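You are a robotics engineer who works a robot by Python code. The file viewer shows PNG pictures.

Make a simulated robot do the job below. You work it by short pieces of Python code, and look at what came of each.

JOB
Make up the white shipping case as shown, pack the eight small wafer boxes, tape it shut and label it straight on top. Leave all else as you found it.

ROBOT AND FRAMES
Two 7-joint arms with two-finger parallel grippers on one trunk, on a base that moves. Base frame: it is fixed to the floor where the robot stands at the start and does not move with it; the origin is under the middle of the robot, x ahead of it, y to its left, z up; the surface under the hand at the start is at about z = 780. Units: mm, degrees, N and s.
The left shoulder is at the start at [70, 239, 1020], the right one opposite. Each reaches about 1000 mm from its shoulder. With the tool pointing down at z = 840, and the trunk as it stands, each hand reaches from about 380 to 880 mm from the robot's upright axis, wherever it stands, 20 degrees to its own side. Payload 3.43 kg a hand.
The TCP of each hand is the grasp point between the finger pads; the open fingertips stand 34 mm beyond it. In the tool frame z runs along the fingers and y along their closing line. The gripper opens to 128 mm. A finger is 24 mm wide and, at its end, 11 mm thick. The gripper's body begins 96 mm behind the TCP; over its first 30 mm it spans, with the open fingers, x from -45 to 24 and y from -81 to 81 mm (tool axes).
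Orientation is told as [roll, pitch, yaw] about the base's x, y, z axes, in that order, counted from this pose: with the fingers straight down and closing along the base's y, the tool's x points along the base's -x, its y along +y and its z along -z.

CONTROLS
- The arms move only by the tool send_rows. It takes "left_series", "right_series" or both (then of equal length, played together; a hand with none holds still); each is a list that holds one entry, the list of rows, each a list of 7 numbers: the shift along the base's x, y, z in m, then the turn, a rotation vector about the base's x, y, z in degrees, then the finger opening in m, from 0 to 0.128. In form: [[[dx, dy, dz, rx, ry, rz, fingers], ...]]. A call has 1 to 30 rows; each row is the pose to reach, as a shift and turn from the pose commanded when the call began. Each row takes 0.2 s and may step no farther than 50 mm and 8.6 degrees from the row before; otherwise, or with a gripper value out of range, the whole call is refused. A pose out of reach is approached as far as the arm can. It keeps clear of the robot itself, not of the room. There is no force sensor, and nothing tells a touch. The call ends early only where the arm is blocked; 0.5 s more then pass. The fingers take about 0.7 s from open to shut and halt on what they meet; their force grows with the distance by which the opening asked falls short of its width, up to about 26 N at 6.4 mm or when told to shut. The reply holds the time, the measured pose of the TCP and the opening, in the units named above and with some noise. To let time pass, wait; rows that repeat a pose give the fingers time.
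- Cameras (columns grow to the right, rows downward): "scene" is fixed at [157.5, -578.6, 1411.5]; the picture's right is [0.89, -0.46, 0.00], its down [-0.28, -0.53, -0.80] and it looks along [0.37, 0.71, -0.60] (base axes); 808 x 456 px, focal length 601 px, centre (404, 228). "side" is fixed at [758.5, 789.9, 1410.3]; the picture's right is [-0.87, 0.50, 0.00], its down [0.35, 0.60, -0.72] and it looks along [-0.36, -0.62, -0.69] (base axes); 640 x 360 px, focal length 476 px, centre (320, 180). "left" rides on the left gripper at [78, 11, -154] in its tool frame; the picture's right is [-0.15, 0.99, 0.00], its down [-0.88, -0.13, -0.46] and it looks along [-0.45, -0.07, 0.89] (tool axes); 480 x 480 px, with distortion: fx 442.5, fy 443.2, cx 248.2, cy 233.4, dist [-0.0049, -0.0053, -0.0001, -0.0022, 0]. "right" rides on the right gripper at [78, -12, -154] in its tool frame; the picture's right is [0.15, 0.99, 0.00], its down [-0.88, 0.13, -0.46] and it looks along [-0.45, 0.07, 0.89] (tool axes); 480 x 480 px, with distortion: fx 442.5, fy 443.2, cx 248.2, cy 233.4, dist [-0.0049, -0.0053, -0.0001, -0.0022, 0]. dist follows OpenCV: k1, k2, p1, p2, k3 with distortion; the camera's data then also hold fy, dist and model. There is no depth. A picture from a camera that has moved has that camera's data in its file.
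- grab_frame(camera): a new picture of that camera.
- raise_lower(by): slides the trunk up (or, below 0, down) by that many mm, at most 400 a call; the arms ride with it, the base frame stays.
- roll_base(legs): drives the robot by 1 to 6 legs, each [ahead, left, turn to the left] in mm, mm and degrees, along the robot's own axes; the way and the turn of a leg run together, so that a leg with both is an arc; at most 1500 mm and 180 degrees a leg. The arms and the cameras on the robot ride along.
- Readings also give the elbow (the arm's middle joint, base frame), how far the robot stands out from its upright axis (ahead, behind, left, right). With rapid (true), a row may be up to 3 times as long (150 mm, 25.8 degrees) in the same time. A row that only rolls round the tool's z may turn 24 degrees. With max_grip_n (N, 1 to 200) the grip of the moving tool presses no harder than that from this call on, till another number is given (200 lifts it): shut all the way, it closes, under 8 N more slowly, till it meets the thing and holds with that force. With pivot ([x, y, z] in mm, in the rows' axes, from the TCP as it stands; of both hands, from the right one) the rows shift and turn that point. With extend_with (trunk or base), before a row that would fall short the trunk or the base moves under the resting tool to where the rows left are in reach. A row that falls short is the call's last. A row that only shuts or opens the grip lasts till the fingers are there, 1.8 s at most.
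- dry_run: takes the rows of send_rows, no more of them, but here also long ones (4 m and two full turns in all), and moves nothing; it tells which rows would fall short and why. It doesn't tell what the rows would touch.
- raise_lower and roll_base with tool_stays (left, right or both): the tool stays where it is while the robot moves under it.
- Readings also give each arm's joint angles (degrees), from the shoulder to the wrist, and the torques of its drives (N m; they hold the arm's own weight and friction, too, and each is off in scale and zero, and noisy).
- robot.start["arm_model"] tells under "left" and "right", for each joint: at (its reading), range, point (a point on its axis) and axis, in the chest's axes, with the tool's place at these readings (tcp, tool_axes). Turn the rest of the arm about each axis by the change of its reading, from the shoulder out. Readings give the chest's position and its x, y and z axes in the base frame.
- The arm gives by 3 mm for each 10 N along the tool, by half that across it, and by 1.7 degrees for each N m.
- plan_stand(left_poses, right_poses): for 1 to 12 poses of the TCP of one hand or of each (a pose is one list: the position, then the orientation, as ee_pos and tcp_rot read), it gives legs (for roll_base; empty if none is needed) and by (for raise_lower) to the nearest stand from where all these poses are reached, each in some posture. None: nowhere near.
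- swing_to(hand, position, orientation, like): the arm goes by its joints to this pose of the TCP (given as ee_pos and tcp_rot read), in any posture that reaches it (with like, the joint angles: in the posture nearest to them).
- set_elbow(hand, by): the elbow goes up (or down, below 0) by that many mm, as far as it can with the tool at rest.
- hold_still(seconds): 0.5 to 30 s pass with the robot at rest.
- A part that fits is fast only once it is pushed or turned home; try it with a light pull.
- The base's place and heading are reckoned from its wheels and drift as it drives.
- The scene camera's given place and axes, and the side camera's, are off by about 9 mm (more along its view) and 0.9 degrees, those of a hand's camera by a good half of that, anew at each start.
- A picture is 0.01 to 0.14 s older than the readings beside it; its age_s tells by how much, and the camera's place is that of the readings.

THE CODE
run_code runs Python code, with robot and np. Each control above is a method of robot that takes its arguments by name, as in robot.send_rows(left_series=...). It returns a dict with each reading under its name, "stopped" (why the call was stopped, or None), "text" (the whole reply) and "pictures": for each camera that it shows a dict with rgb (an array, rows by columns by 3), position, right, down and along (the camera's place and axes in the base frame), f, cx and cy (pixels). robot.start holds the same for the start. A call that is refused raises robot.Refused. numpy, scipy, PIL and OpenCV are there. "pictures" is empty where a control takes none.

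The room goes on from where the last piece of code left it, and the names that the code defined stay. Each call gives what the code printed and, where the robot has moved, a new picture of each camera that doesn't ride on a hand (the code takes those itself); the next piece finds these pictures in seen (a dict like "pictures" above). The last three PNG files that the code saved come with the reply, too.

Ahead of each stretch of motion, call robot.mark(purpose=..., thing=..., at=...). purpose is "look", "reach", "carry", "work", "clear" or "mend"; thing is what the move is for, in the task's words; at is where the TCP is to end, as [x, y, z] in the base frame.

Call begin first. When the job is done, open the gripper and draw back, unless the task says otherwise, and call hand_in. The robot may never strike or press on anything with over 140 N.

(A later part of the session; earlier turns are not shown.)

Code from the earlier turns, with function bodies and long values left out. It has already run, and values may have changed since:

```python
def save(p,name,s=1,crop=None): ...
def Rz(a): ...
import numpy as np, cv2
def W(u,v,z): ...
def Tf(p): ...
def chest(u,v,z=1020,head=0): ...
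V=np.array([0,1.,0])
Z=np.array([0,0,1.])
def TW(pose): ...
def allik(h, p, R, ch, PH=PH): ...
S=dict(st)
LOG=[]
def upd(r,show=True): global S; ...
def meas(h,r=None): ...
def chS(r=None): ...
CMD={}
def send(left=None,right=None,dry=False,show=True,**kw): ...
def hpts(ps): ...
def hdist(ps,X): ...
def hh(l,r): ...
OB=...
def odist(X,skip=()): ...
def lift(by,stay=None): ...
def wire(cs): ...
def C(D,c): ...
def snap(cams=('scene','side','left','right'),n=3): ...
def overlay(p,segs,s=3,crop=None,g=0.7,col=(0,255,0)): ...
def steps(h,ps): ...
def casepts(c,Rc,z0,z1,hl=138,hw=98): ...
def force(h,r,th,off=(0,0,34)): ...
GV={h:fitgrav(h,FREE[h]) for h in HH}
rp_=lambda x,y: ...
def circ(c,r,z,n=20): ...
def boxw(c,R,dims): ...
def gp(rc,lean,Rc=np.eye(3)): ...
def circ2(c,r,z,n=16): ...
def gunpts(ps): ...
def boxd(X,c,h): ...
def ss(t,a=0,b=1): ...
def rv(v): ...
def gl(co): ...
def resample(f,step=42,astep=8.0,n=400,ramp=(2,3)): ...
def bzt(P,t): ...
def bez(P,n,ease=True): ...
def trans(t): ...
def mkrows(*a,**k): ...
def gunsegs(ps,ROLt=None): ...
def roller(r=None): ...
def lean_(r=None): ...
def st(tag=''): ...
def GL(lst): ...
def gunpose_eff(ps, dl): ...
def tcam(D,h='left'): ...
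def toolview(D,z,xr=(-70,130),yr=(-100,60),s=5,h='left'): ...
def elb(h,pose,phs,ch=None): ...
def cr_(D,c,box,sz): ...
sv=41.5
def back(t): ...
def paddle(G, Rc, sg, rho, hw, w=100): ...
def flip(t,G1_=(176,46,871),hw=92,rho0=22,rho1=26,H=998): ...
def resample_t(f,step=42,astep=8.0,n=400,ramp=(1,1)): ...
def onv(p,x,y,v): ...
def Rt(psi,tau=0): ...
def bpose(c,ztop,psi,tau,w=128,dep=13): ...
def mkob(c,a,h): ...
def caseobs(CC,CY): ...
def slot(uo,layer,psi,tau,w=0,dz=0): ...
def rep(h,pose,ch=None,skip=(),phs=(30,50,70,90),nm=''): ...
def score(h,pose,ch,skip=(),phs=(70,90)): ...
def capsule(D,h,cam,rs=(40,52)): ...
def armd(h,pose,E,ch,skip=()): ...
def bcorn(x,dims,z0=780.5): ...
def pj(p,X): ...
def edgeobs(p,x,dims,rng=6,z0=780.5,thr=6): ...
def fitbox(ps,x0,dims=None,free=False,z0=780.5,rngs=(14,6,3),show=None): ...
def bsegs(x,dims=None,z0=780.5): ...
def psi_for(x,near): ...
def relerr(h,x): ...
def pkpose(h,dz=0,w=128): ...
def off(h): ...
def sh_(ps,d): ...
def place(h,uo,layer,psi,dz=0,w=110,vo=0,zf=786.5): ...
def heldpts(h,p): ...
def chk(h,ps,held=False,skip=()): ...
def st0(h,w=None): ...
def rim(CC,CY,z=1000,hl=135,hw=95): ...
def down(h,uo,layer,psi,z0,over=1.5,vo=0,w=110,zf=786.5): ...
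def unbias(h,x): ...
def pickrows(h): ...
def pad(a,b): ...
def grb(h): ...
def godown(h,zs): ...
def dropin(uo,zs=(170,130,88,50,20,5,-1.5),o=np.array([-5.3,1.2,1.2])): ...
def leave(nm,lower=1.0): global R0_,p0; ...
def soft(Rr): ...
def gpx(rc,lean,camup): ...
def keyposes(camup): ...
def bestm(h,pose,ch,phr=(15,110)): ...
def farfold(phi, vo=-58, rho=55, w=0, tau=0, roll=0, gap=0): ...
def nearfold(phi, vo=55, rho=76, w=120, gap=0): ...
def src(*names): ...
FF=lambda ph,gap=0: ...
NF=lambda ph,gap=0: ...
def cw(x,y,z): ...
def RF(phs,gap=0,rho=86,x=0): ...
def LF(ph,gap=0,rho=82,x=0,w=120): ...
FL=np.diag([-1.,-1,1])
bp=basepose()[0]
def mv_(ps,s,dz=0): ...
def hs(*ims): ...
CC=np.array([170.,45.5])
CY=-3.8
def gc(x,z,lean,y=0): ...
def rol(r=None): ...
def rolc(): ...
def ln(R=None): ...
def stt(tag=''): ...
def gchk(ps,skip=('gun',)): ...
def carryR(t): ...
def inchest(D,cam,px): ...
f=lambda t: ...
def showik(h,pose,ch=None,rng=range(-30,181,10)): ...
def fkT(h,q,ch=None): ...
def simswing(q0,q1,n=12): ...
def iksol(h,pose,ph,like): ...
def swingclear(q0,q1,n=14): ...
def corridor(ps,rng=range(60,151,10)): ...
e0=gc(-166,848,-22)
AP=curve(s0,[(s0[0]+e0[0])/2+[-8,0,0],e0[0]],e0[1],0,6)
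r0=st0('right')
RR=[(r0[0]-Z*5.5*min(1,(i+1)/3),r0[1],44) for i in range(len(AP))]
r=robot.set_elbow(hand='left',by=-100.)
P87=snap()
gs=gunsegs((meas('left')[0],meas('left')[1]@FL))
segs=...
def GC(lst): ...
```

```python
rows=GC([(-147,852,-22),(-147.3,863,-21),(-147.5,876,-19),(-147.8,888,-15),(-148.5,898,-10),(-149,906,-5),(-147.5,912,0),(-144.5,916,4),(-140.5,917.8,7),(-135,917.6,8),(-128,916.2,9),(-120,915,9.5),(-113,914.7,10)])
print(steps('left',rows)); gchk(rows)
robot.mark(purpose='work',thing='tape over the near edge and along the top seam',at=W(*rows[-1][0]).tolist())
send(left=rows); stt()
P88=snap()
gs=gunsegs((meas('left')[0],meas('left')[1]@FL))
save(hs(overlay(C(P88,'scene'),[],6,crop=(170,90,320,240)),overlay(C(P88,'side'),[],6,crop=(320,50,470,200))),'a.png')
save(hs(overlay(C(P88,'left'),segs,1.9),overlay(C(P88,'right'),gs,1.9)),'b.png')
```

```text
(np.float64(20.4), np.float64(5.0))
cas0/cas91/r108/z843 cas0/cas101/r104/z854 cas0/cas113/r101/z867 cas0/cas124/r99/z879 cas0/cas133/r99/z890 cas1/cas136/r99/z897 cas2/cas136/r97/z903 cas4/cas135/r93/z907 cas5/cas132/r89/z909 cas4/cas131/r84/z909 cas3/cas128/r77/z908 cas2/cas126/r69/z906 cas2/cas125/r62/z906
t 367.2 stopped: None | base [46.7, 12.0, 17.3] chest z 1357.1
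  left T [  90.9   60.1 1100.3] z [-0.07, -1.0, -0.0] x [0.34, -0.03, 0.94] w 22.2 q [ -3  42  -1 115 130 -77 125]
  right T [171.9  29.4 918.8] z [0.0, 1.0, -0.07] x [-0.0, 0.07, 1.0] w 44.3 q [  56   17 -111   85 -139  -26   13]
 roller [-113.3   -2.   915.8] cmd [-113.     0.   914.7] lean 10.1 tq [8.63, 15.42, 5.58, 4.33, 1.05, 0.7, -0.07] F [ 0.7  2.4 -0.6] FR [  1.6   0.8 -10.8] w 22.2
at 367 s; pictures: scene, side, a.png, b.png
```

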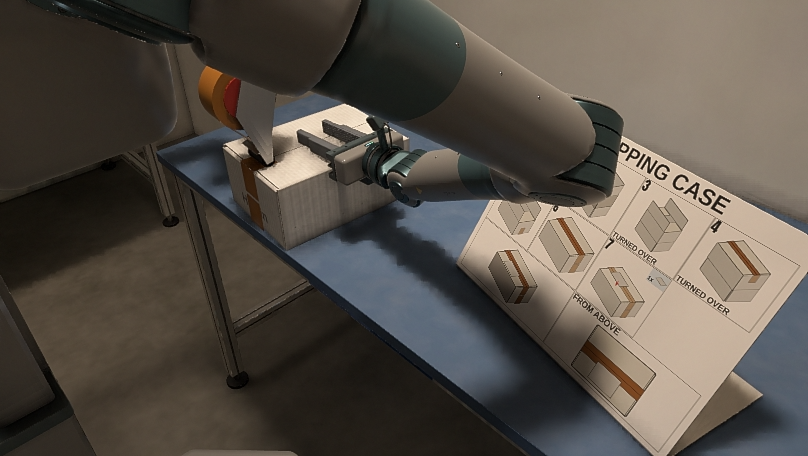

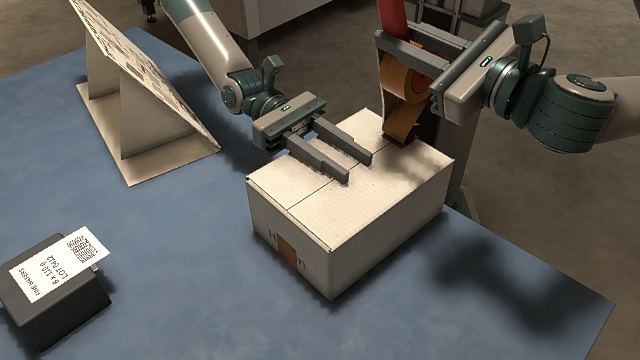

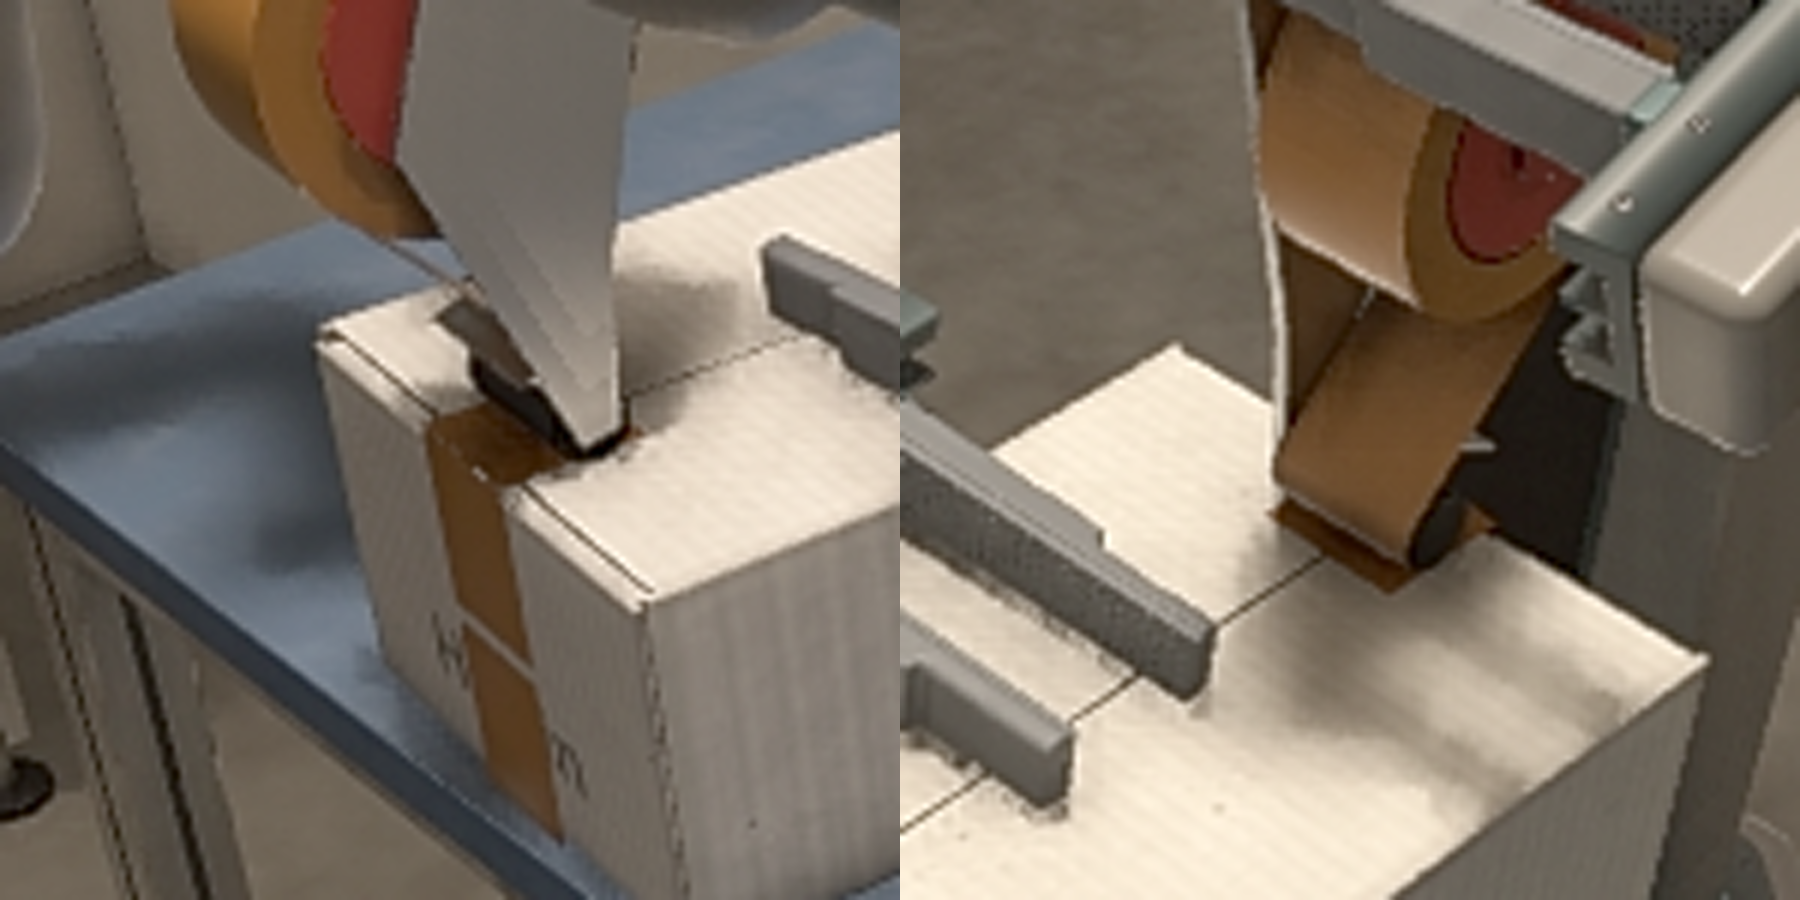

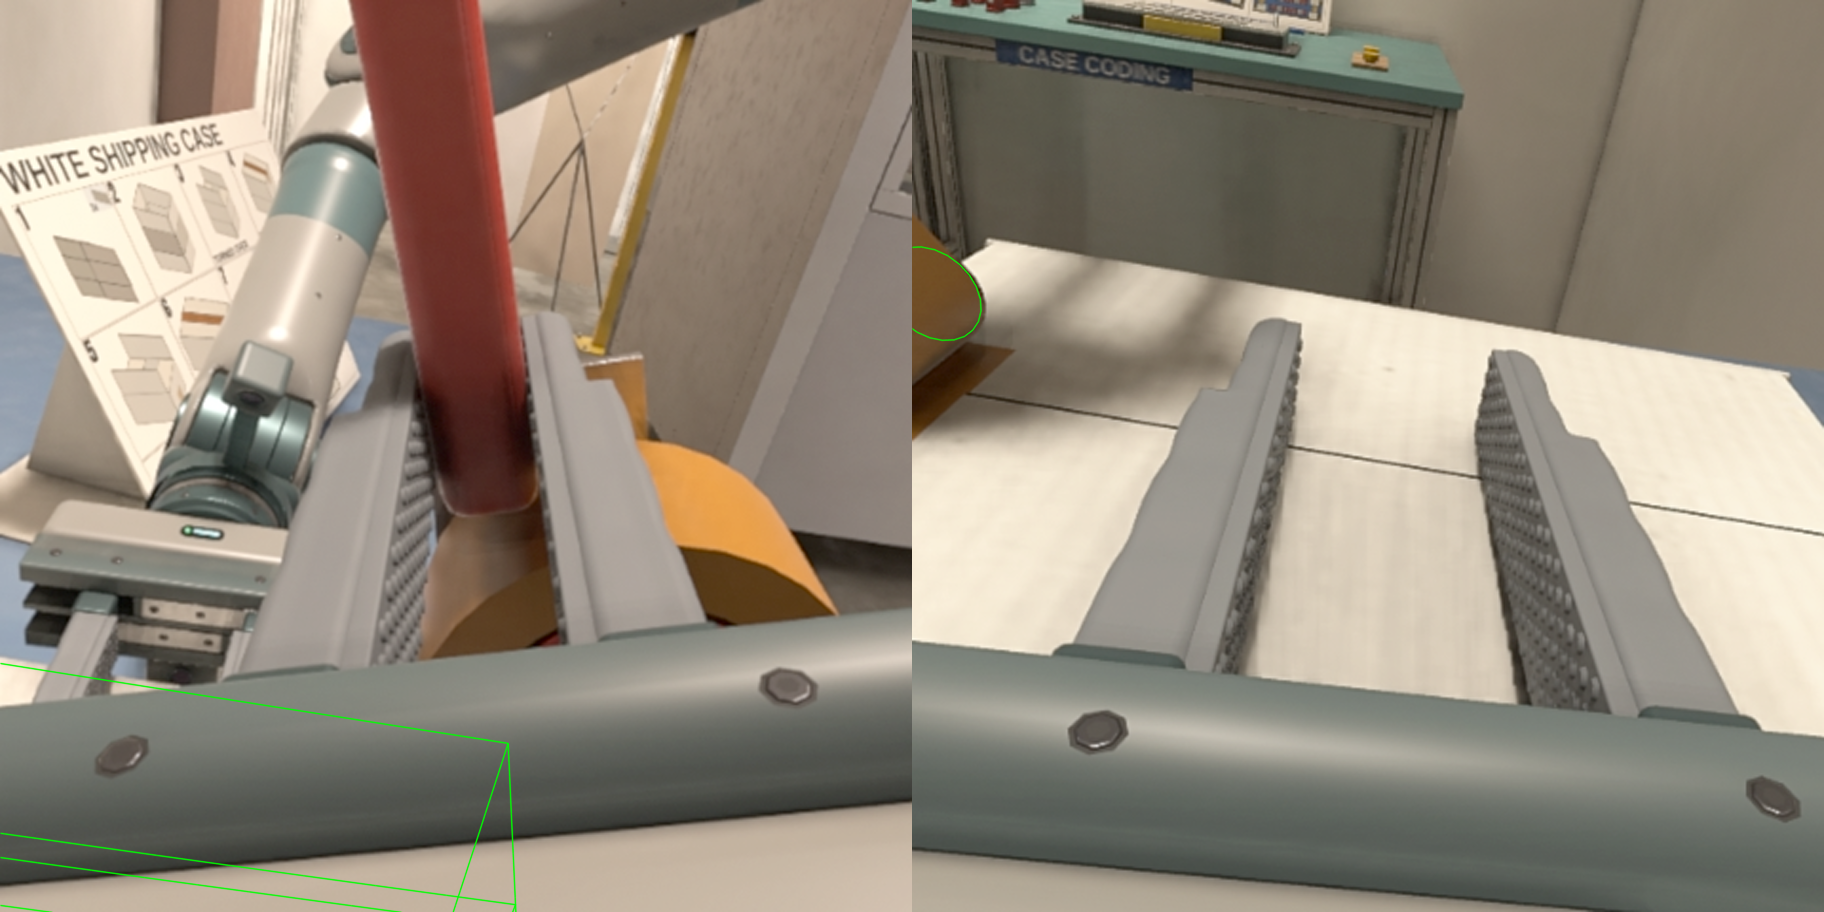

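```python
r0=st0('right'); dv=Rz(CY)@V
xs=[-107,-98,-89,-81,-74,-66,-54,-37,-17,4,23,37,44]
LL=[gc(x,913.9,10+ (x+113)*0.065,y=0.8) for x in xs]
rr=[(0,6),(10,10),(33,10),(53,9),(58,4),(58,0.5)]+[(58,0.5)]*7
RR=[(r0[0]-dv*a+Z*b,r0[1],44) for a,b in rr]
print([round(min(hdist(r,gunpts((l[0],l[1]@FL))),hh((l[0],l[1],22),r))) for l,r in zip(LL,RR)])
print(armd('right',RR[-1],Tf(np.array(S['right_elbow']))+[0,-30,0],chS()),odist(hpts(RR[-1]),skip=('case','gun')))
send(left=LL,right=RR,dry=True)
robot.mark(purpose='work',thing='tape along the top seam',at=W(*LL[-1][0]).tolist())
send(left=LL,right=RR); stt()
P89=snap()
save(hs(overlay(C(P89,'side'),[],5,crop=(230,90,470,270)),overlay(C(P89,'right'),[],1.9)),'a.png')
```

```text
[56, 50, 44, 38, 34, 27, 19, 16, 15, 13, 12, 12, 12]
('card', 51) ('card', 31)
every row is in reach
!! off right [-1.5  0.3  4.6] 0.7
t 370.2 stopped: None | base [46.7, 12.0, 17.3] chest z 1357.7
  left T [ 279.5   50.1 1092. ] z [-0.07, -1.0, -0.0] x [0.51, -0.04, 0.86] w 22.2 q [ 27  34 -17  83 127 -84 132]
  right T [166.8 -30.  919.3] z [0.0, 1.0, -0.07] x [-0.0, 0.07, 1.0] w 44.3 q [  58   24 -113   90 -140  -29   12]
 roller [ 41.8   0.3 916.9] cmd [ 44.    0.8 913.9] lean 20.8 tq [18.83, 11.18, 5.22, 4.61, 0.44, 0.67, -0.43] F [ 1.3  0.9 -2.7] FR [  0.9   0.5 -10.4] w 22.2
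at 370 s; pictures: scene, side
```

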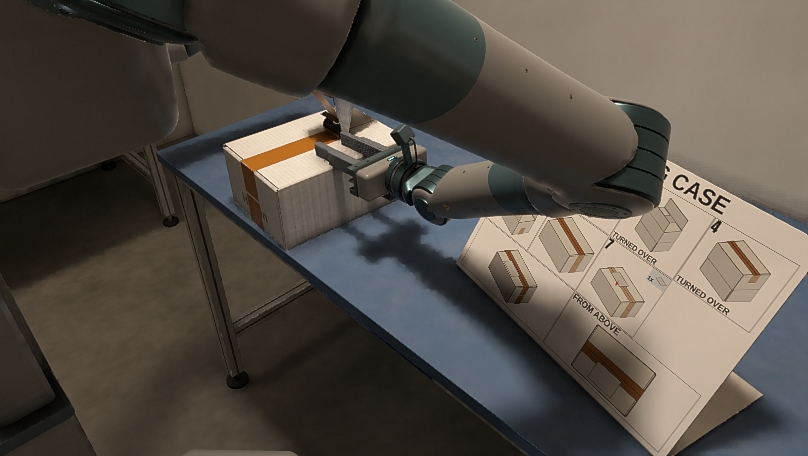

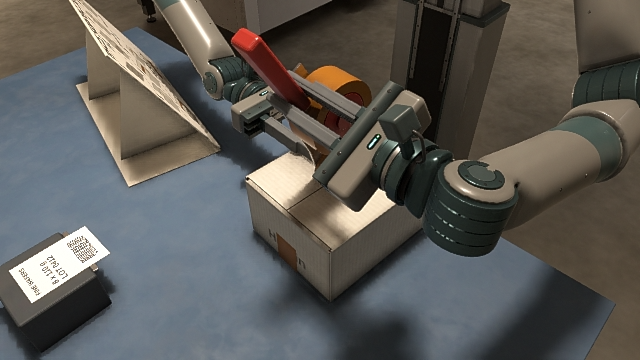

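```python
save(hs(overlay(C(P89,'scene'),[],4,crop=(200,80,440,260)),overlay(C(P89,'right'),[],1.5)),'a.png')
E=Tf(np.array(S['right_elbow'])); print(E,armd('right',meas('right'),E,chS(),skip=('case','gun')),OB['card'])
for zc in(1358,1260,1230,1200):
    ch=chest(bp[0]+3,bp[1]+3,zc,0.2)
    Q,M,EE=allik('right',*TW(meas('right')),ch); print(zc)
    for ph in(30,50,70,90,100,110,120):
        i=int((ph+180)//5); b=np.argmax(np.where(Q[:,i,5]<0,M[:,i],-99)); e_=Tf(EE[i])
        print('  ',ph,np.round(e_),Q[b,i].round(),int(M[b,i]),armd('right',meas('right'),e_,ch,skip=('case','gun')))
    o=[]
    for k,v in dict(a=(44,914,21),b=(120,914,30),t4=(148,908,40),t5=(148,846,41),t6=(150,856,20),t7=(190,875,20)).items():
        Q,M,EE=allik('left',*TW(gc(*v)[:2]),ch); i=int((50+180)//5); b=np.argmax(np.where(Q[:,i,5]<0,M[:,i],-99)); o.append('%s q4=%d q7=%d m%d'%(k,Q[b,i,3],Q[b,i,6],M[b,i]))
    print('   left',o)
```

```text
[ 100.2 -533.3 1133.4] ('card', 54) (array([ 234.1, -490.6,  913.2]), array([[-0.2,  0.5, -0.9],
       [-1. , -0.1,  0.2],
       [ 0. ,  0.9,  0.5]]), array([210.1, 149.9,   3. ]))
1358
   30 [-101. -472.  959.] [ 15.  14. -41.  89. 104. -50.  95.] 36 ('card', 54)
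   50 [ -46. -522.  996.] [ 25.  22. -60.  89. 124. -36.  86.] 40 ('card', 54)
   70 [  15. -547. 1046.] [ 38.  26. -81.  89. 156. -26.  63.] 8 ('card', 54)
   90 [  75. -544. 1104.] [  52.   25. -103.   89. -159.  -26.   28.] 4 ('card', 54)
   100 [ 102. -532. 1133.] [  58.   23. -113.   89. -140.  -30.   13.] 24 ('card', 54)
   110 [ 126. -514. 1162.] [  64.   20. -124.   89. -125.  -35.    3.] 23 ('card', 54)
   120 [ 146. -489. 1188.] [  69.   17. -133.   89. -114.  -42.   -3.] 13 ('card', 54)
   left ['a q4=79 q7=127 m30', 'b q4=49 q7=125 m25', 't4 q4=0 q7=0 m-99', 't5 q4=0 q7=0 m-99', 't6 q4=39 q7=108 m21', 't7 q4=0 q7=0 m-99']
1260
   30 [ -83. -484.  870.] [ 18.  16. -40. 103.  94. -50. 115.] 38 ('card', 54)
   50 [ -26. -543.  918.] [ 29.  25. -58. 103. 108. -33. 110.] 40 ('card', 54)
   70 [  36. -574.  982.] [ 43.  30. -79. 103. 138. -19.  88.] 25 ('card', 54)
   90 [  95. -573. 1056.] [  59.   30. -102.  103. -154.  -16.   29.] 10 ('card', 54)
   100 [ 122. -561. 1094.] [  67.   28. -112.  103. -129.  -21.    7.] 34 ('card', 54)
   110 [ 145. -541. 1130.] [  73.   24. -123.  103. -114.  -29.   -3.] 24 ('card', 54)
   120 [ 164. -515. 1164.] [  79.   20. -132.  103. -104.  -37.   -8.] 14 ('card', 54)
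   left ['a q4=88 q7=138 m27', 'b q4=61 q7=137 m26', 't4 q4=36 q7=137 m21', 't5 q4=0 q7=0 m-99', 't6 q4=57 q7=122 m27', 't7 q4=43 q7=119 m24']
1230
   30 [ -74. -486.  844.] [ 19.  16. -39. 107.  91. -50. 121.] 37 ('card', 54)
   50 [ -17. -547.  895.] [ 30.  25. -57. 107. 104. -33. 118.] 37 ('card', 54)
   70 [  43. -579.  964.] [ 45.  30. -78. 107. 131. -17.  99.] 33 ('card', 54)
   90 [ 101. -580. 1042.] [  62.   31. -101.  107. -152.  -13.   29.] 12 ('card', 54)
   100 [ 126. -568. 1082.] [  69.   29. -112.  107. -124.  -19.    5.] 35 ('card', 54)
   110 [ 149. -548. 1121.] [  76.   25. -122.  107. -110.  -27.   -5.] 24 ('card', 54)
   120 [ 167. -521. 1157.] [  83.   21. -132.  107. -101.  -36.  -10.] 15 ('card', 54)
   left ['a q4=90 q7=141 m26', 'b q4=64 q7=140 m25', 't4 q4=41 q7=141 m23', 't5 q4=26 q7=131 m17', 't6 q4=60 q7=126 m26', 't7 q4=47 q7=123 m25']
1200
   30 [ -62. -486.  819.] [ 21.  16. -39. 110.  89. -51. 127.] 33 ('card', 54)
   50 [  -7. -549.  873.] [ 32.  25. -57. 110.  99. -33. 125.] 33 ('card', 54)
   70 [  52. -583.  946.] [ 47.  31. -78. 110. 122. -16. 110.] 33 ('card', 54)
   90 [ 107. -585. 1029.] [  64.   31. -100.  110. -150.  -11.   29.] 14 ('card', 54)
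   100 [ 131. -573. 1071.] [  72.   29. -111.  110. -120.  -17.    3.] 33 ('card', 54)
   110 [ 152. -554. 1112.] [  80.   26. -122.  110. -106.  -26.   -7.] 25 ('card', 54)
   120 [ 169. -527. 1151.] [  86.   22. -131.  110.  -98.  -34.  -10.] 15 ('card', 54)
   left ['a q4=92 q7=144 m25', 'b q4=66 q7=143 m24', 't4 q4=44 q7=144 m24', 't5 q4=34 q7=137 m20', 't6 q4=63 q7=129 m25', 't7 q4=50 q7=126 m25']
at 370 s; pictures: a.png
```

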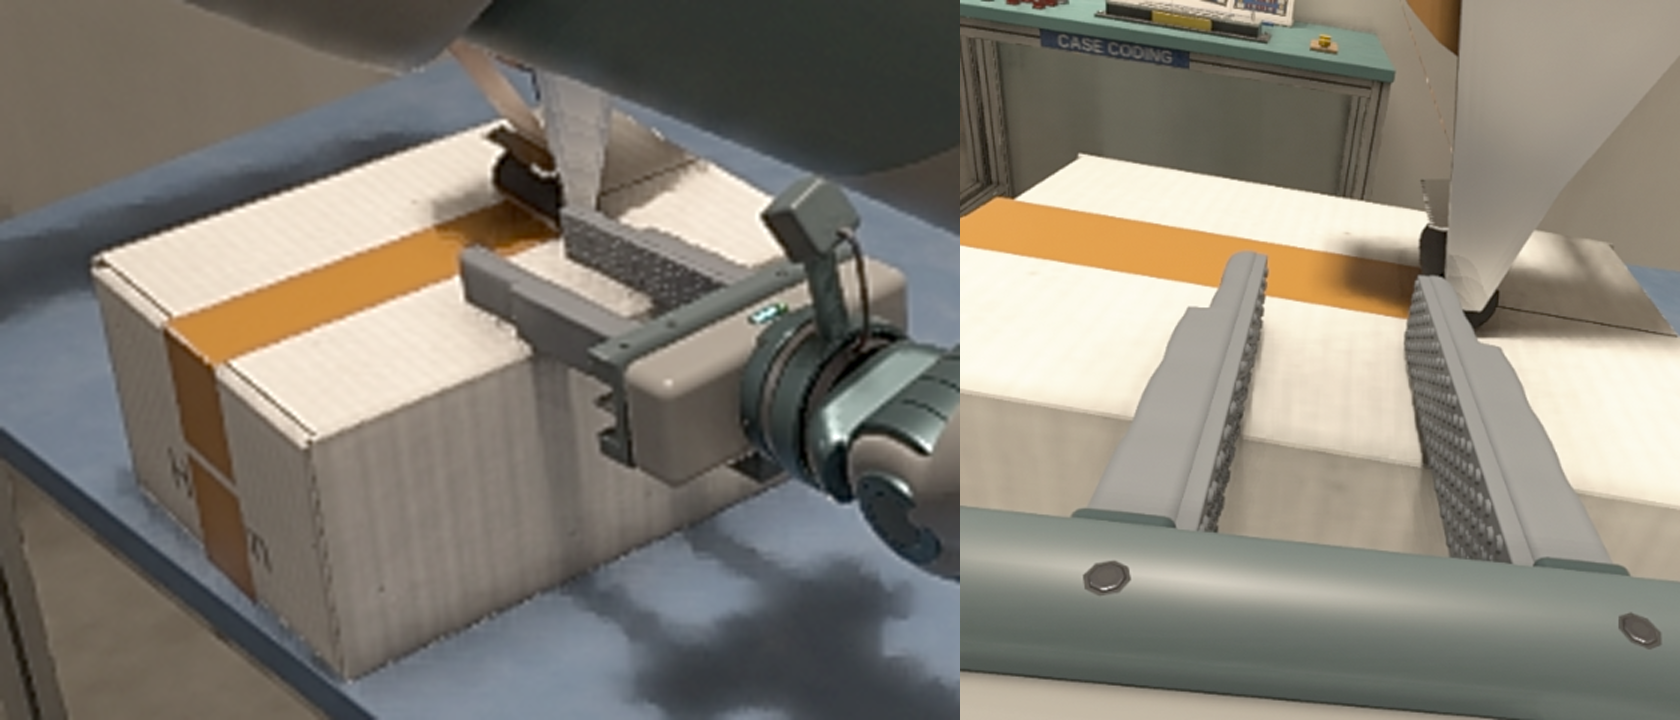

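```python
robot.mark(purpose='work',thing='tape along the top seam (trunk lowered for the far wall)',at=W(*CMD['left'][0]).tolist())
lift(-160,stay='both'); stt()
print(Tf(np.array(S['left_elbow'])),Tf(np.array(S['right_elbow'])))
```

```text
left meas-cmd [0.4 0.2 2.2] 0.6
right meas-cmd [-2.3 -0.9  3.8] 0.7
t 373.0 stopped: None | base [46.7, 12.0, 17.3] chest z 1200.5
  left T [ 280.3   51.  1091.8] z [-0.06, -1.0, -0.0] x [0.51, -0.03, 0.86] w 22.2 q [ 37  38 -15  94 130 -79 151]
  right T [166.  -31.2 918.5] z [0.0, 1.0, -0.07] x [-0.0, 0.07, 1.0] w 44.3 q [  67   31 -104  111 -134  -12   15]
 roller [ 42.6   1.2 916.7] cmd [ 44.    0.8 913.9] lean 20.8 tq [19.94, 11.81, 5.87, 3.9, 0.38, 0.77, -0.43] F [ 1.3  1.2 -2.4] FR [ 1.3  0.3 -9.8] w 22.2
[ -9.6 346.8 946.5] [ 114.3 -585.  1040.8]
at 373 s; pictures: scene, side
```

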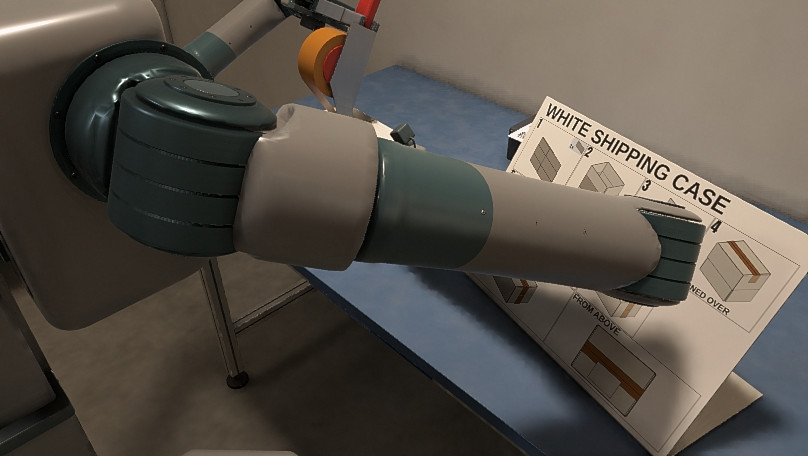

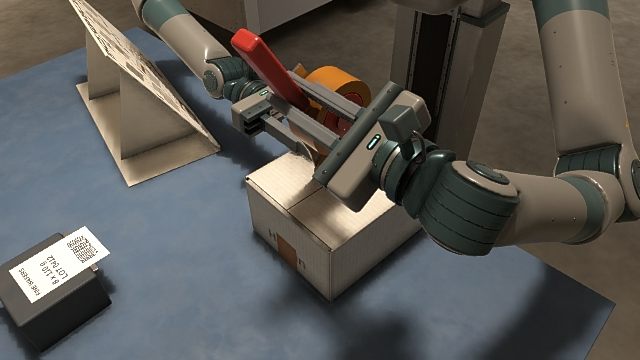

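```python
print(len(LOG))
for i,r in enumerate(LOG):
    try:
        if 21<r['left_gripper_width']<30 and r['t']<260:
            print(i,round(r['t'],1),'roller',roller(r),'lean %.1f'%lean_(r),'tq',r['left_joint torques'][4:],'F',force('left',r,GV['left']),'w',r['left_gripper_width'],'zx',meas('left',r)[1][:,2].round(2))
    except Exception as ex: pass
print(sv)
import glob,os
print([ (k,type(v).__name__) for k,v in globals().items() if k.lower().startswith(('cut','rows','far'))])
```

```text
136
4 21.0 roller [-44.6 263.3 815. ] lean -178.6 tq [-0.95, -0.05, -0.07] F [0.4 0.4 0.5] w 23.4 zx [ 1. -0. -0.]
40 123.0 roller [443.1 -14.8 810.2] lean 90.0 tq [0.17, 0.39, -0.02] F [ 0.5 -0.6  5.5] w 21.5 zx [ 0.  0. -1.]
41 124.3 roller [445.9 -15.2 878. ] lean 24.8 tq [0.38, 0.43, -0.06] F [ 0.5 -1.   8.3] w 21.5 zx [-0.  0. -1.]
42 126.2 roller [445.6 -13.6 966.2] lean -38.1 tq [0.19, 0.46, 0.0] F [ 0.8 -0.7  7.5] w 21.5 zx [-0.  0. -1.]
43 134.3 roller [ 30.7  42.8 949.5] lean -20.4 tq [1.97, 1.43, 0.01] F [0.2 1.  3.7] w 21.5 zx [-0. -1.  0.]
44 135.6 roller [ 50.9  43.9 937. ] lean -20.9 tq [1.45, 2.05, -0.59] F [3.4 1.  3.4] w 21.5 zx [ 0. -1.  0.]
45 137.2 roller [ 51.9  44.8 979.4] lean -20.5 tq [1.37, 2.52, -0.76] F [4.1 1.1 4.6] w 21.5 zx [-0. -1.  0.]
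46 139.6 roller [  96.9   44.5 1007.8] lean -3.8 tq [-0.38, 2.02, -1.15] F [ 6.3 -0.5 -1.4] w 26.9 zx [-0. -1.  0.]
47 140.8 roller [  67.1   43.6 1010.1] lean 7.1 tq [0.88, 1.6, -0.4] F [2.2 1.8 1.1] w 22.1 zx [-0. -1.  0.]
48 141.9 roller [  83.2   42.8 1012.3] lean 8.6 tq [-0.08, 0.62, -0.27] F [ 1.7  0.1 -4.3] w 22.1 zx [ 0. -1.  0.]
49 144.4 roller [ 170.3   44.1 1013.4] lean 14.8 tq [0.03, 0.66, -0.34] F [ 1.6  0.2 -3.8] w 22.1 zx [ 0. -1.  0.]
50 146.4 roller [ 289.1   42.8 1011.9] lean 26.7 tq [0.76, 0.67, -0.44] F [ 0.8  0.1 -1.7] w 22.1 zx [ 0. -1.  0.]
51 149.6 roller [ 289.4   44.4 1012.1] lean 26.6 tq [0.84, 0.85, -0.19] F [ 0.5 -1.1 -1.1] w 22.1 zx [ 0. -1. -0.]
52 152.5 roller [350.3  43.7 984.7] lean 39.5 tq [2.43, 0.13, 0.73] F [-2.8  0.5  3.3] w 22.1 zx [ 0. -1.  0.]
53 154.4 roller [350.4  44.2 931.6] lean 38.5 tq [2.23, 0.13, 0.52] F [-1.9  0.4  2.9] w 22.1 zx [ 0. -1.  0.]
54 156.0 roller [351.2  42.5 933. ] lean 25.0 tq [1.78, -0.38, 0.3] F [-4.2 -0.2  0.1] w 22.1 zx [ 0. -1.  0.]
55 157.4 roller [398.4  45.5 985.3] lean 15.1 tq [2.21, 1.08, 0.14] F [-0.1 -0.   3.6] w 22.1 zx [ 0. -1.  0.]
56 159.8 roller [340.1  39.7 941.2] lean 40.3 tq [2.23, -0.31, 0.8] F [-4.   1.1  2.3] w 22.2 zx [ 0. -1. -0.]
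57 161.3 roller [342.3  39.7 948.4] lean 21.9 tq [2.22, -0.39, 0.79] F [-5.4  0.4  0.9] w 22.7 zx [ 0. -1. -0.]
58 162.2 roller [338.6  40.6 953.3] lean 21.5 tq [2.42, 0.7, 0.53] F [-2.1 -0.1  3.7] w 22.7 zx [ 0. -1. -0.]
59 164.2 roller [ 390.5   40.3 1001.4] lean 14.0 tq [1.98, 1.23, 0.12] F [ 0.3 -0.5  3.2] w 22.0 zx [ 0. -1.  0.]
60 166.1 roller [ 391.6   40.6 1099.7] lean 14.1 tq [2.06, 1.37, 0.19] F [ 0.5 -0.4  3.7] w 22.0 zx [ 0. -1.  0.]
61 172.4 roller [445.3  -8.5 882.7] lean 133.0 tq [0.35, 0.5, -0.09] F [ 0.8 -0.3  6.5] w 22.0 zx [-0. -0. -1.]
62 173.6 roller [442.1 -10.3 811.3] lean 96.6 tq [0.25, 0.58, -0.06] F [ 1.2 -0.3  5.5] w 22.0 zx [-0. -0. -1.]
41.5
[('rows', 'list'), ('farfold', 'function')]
at 373 s; pictures: none, as the robot has not moved
```

```python
rows=[gc(x,z,l,y=0.6) for x,z,l in[(50,913.9,21),(63,913.9,22.5),(81,913.9,24.5),(99,913.9,27),(115,913.9,30),(127,913.9,33),(135,913.4,35.5),(140.5,911,38),(143.5,906,40),(144,899,41),(143.6,891,41),(143.6,886,41)]]
print(steps('left',rows)); gchk(rows); send(left=rows,dry=True)
robot.mark(purpose='work',thing='tape along the top seam and over the far edge',at=W(*rows[-1][0]).tolist())
send(left=rows); stt()
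P90=snap(('side','right'))
save(hs(overlay(C(P90,'side'),[],4,crop=(170,100,410,320)),overlay(C(P90,'right'),[],1.85)),'a.png')
```

```text
(np.float64(25.6), np.float64(3.0))
cas0/cas107/r13/z905 cas0/cas109/r22/z905 cas0/cas115/r39/z905 cas0/cas124/r56/z905 cas0/cas133/r72/z905 cas0/cas139/r84/z904 cas0/cas144/r92/z904 cas0/cas146/r98/z901 cas0/cas145/r101/z896 cas0/cas142/r101/z889 cas0/cas137/r101/z881 cas0/cas133/r102/z876
every row is in reach
t 376.0 stopped: None | base [46.7, 12.0, 17.3] chest z 1199.9
  left T [ 435.2   39.1 1026.9] z [-0.07, -1.0, -0.0] x [0.76, -0.05, 0.65] w 22.2 q [ 57  25 -26  47 126 -94 148]
  right T [166.4 -31.3 918.4] z [0.0, 1.0, -0.07] x [-0.0, 0.07, 1.0] w 44.3 q [  67   31 -104  111 -134  -12   15]
 roller [144.8   0.  883. ] cmd [143.6   0.6 886. ] lean 39.7 tq [29.77, 5.3, 4.82, 6.26, 2.17, -0.03, 0.55] F [-2.2  0.4  2.8] FR [  0.9   2.7 -12. ] w 22.2
at 376 s; pictures: scene, side, a.png
```

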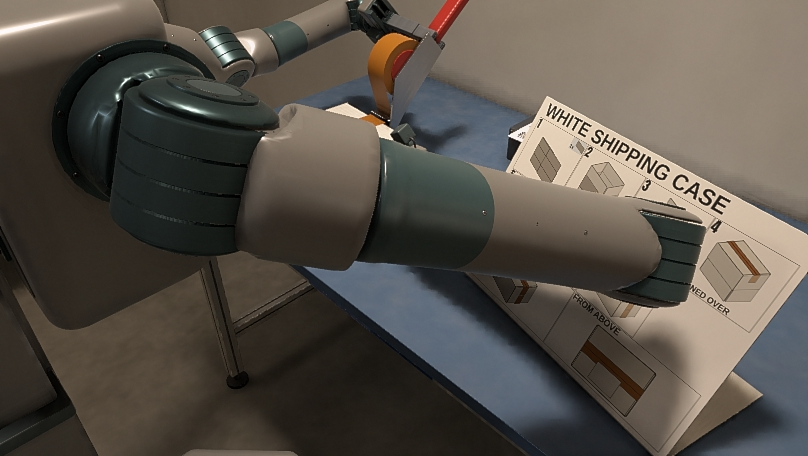

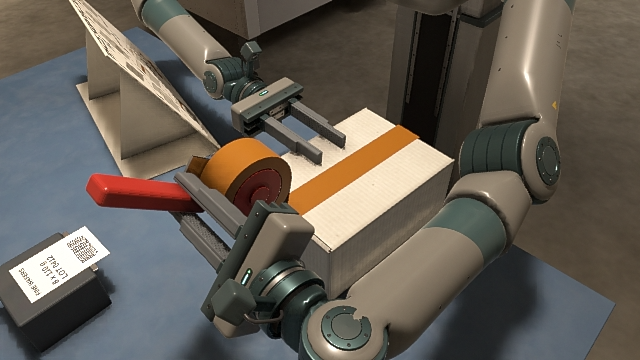

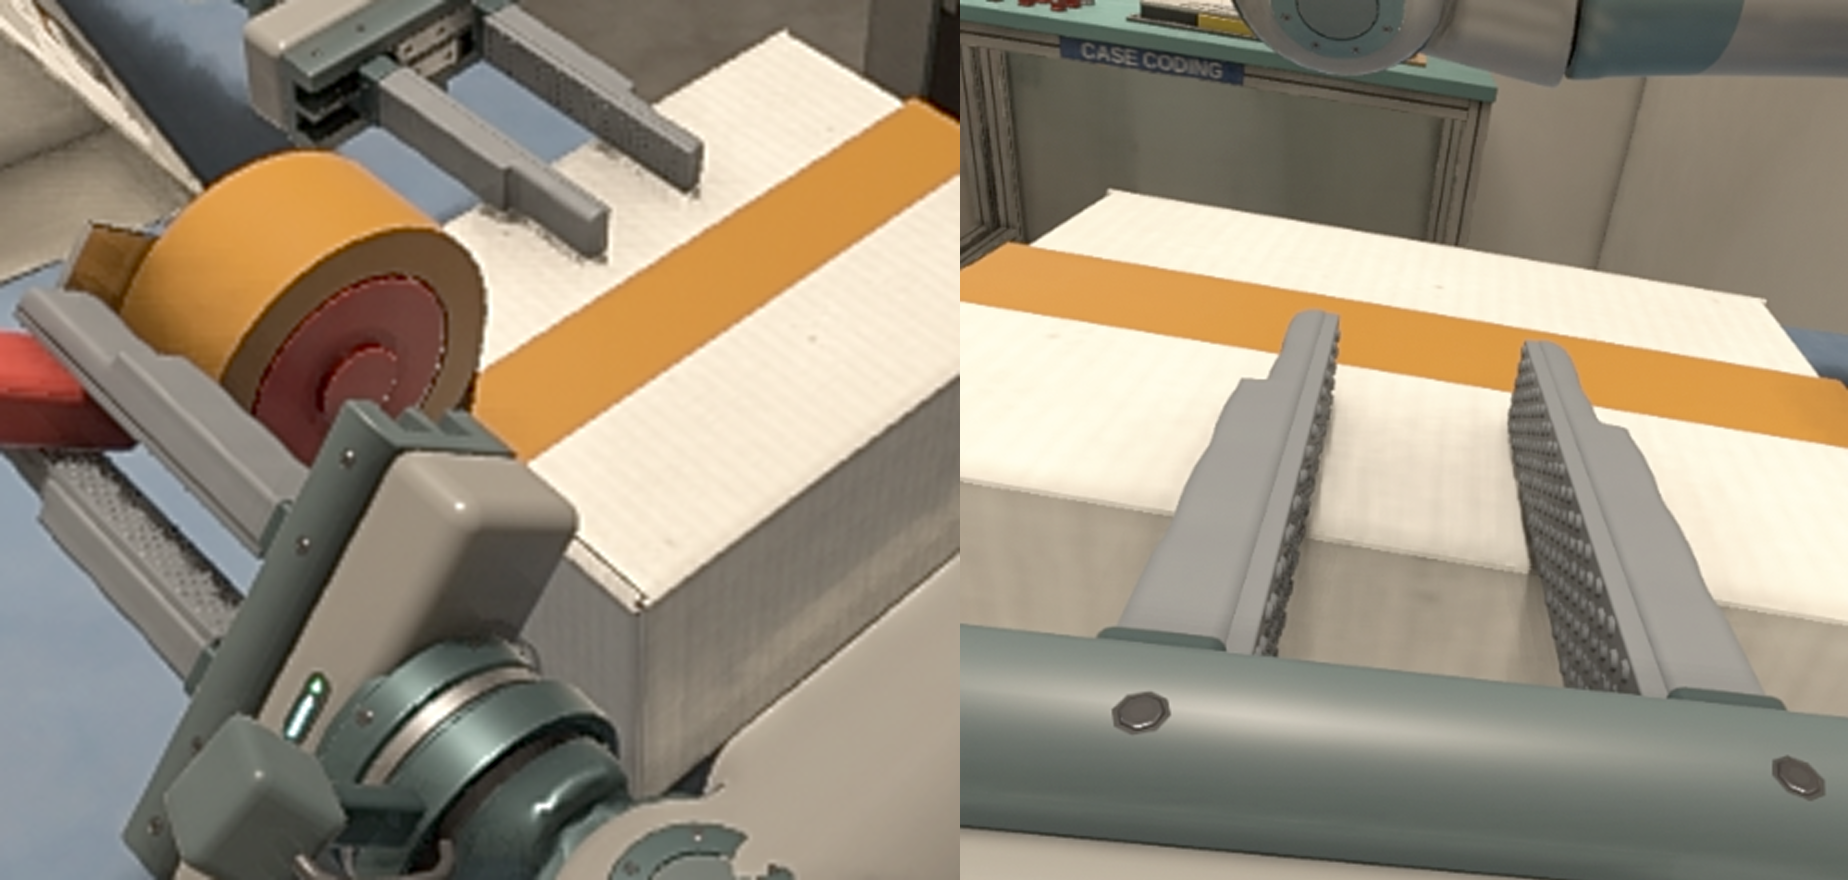

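```python
rows=[gc(x,z,l,y=0.6) for x,z,l in[(141.3,884,41.3),(141,876,41.6),(141,866,42),(141,857,42),(141,852,42)]]
robot.mark(purpose='work',thing='tape down the far wall',at=W(*rows[-1][0]).tolist())
send(left=rows); stt()
P91=snap()
save(hs(overlay(C(P91,'side'),[],4,crop=(170,120,410,340)),overlay(C(P91,'left'),wire(casepts(CC,Rz(CY),781,904.5)),1.85)),'a.png')
```

```text
t 377.5 stopped: None | base [46.7, 12.0, 17.3] chest z 1199.9
  left T [438.   38.8 990.4] z [-0.07, -1.0, -0.0] x [0.77, -0.05, 0.64] w 22.2 q [ 56  24 -27  42 125 -96 143]
  right T [166.4 -31.3 918.4] z [0.0, 1.0, -0.07] x [-0.0, 0.07, 1.0] w 44.3 q [  67   31 -104  111 -134  -12   15]
 roller [145.7  -0.8 848.2] cmd [141.    0.6 852. ] lean 40.5 tq [29.97, 5.35, 3.87, 5.89, 2.06, -0.44, 0.76] F [-3.1  0.7  2.5] FR [  1.5   2.6 -11.1] w 22.2
at 377 s; pictures: scene, side, a.png
```

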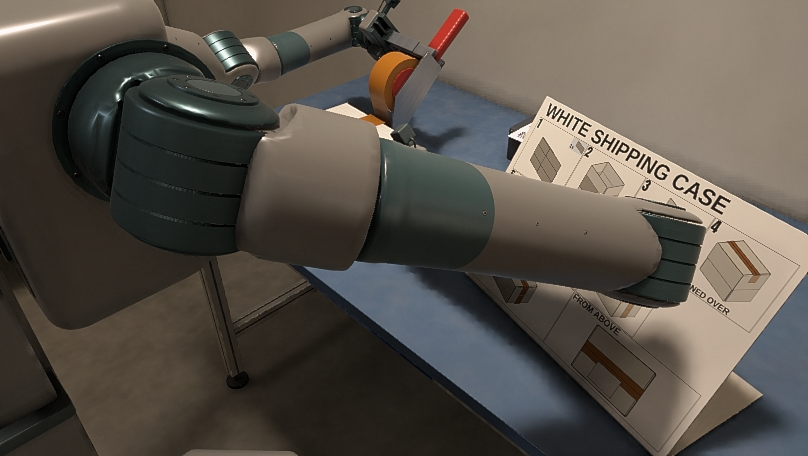

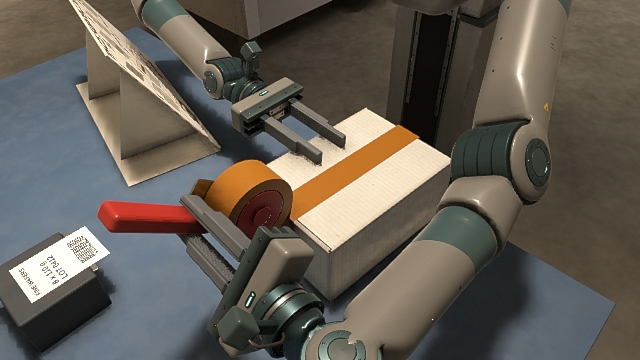

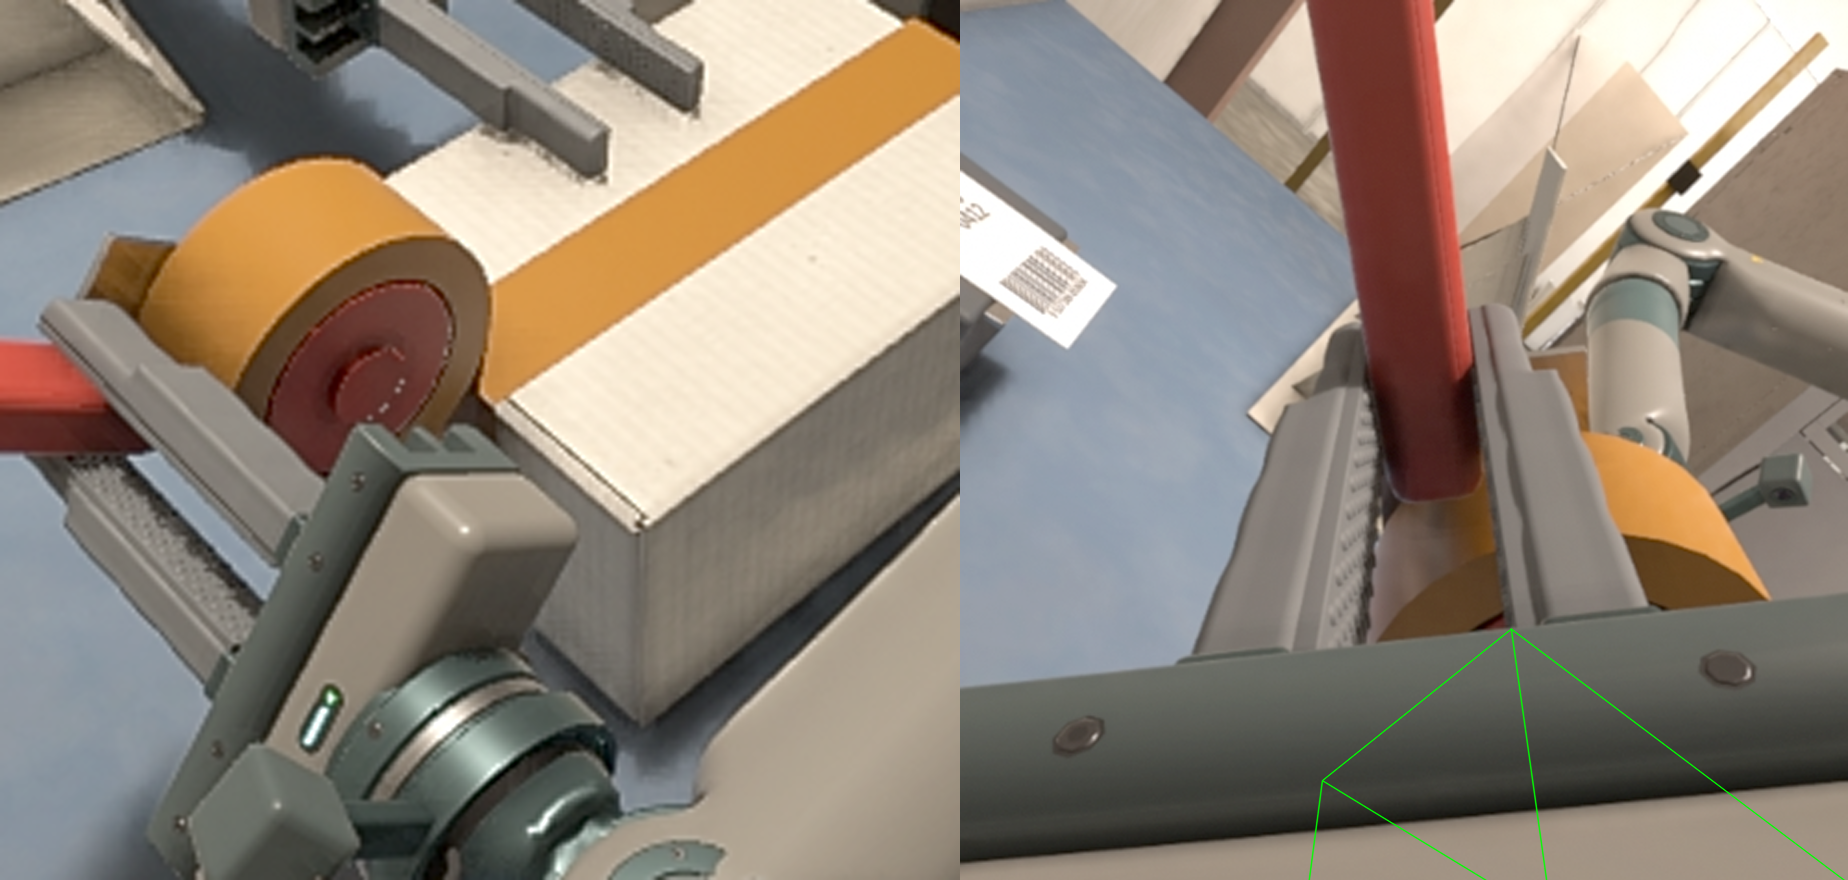

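```python
rows=[gc(x,z,l,y=0.6) for x,z,l in[(140.6,852.3,40),(140.6,854,36),(140.6,856,31.5),(140.6,858,27),(140.6,860,24),(140.6,862,22.5),(140.6,863.5,22.3)]]
robot.mark(purpose='work',thing='tape, cut with the gun blade at the far wall',at=W(*rows[-1][0]).tolist())
send(left=rows); stt()
P92=snap()
save(hs(overlay(C(P92,'side'),[],4,crop=(170,120,410,340)),overlay(C(P92,'right'),[],1.85)),'a.png')
```

```text
t 379.3 stopped: None | base [46.7, 12.0, 17.3] chest z 1199.9
  left T [ 384.    44.6 1035.1] z [-0.07, -1.0, -0.0] x [0.51, -0.04, 0.86] w 22.5 q [ 48  29 -20  66 126 -89 138]
  right T [166.3 -31.3 918.4] z [0.0, 1.0, -0.07] x [-0.0, 0.07, 1.0] w 44.2 q [  67   31 -104  111 -134  -12   15]
 roller [145.9   1.9 860.3] cmd [140.6   0.6 863.5] lean 21.0 tq [27.93, 8.34, 6.02, 6.0, 2.78, 0.22, 0.79] F [-2.8  1.9  4.5] FR [  1.5   2.  -12.2] w 22.5
at 379 s; pictures: scene, side, a.png
```

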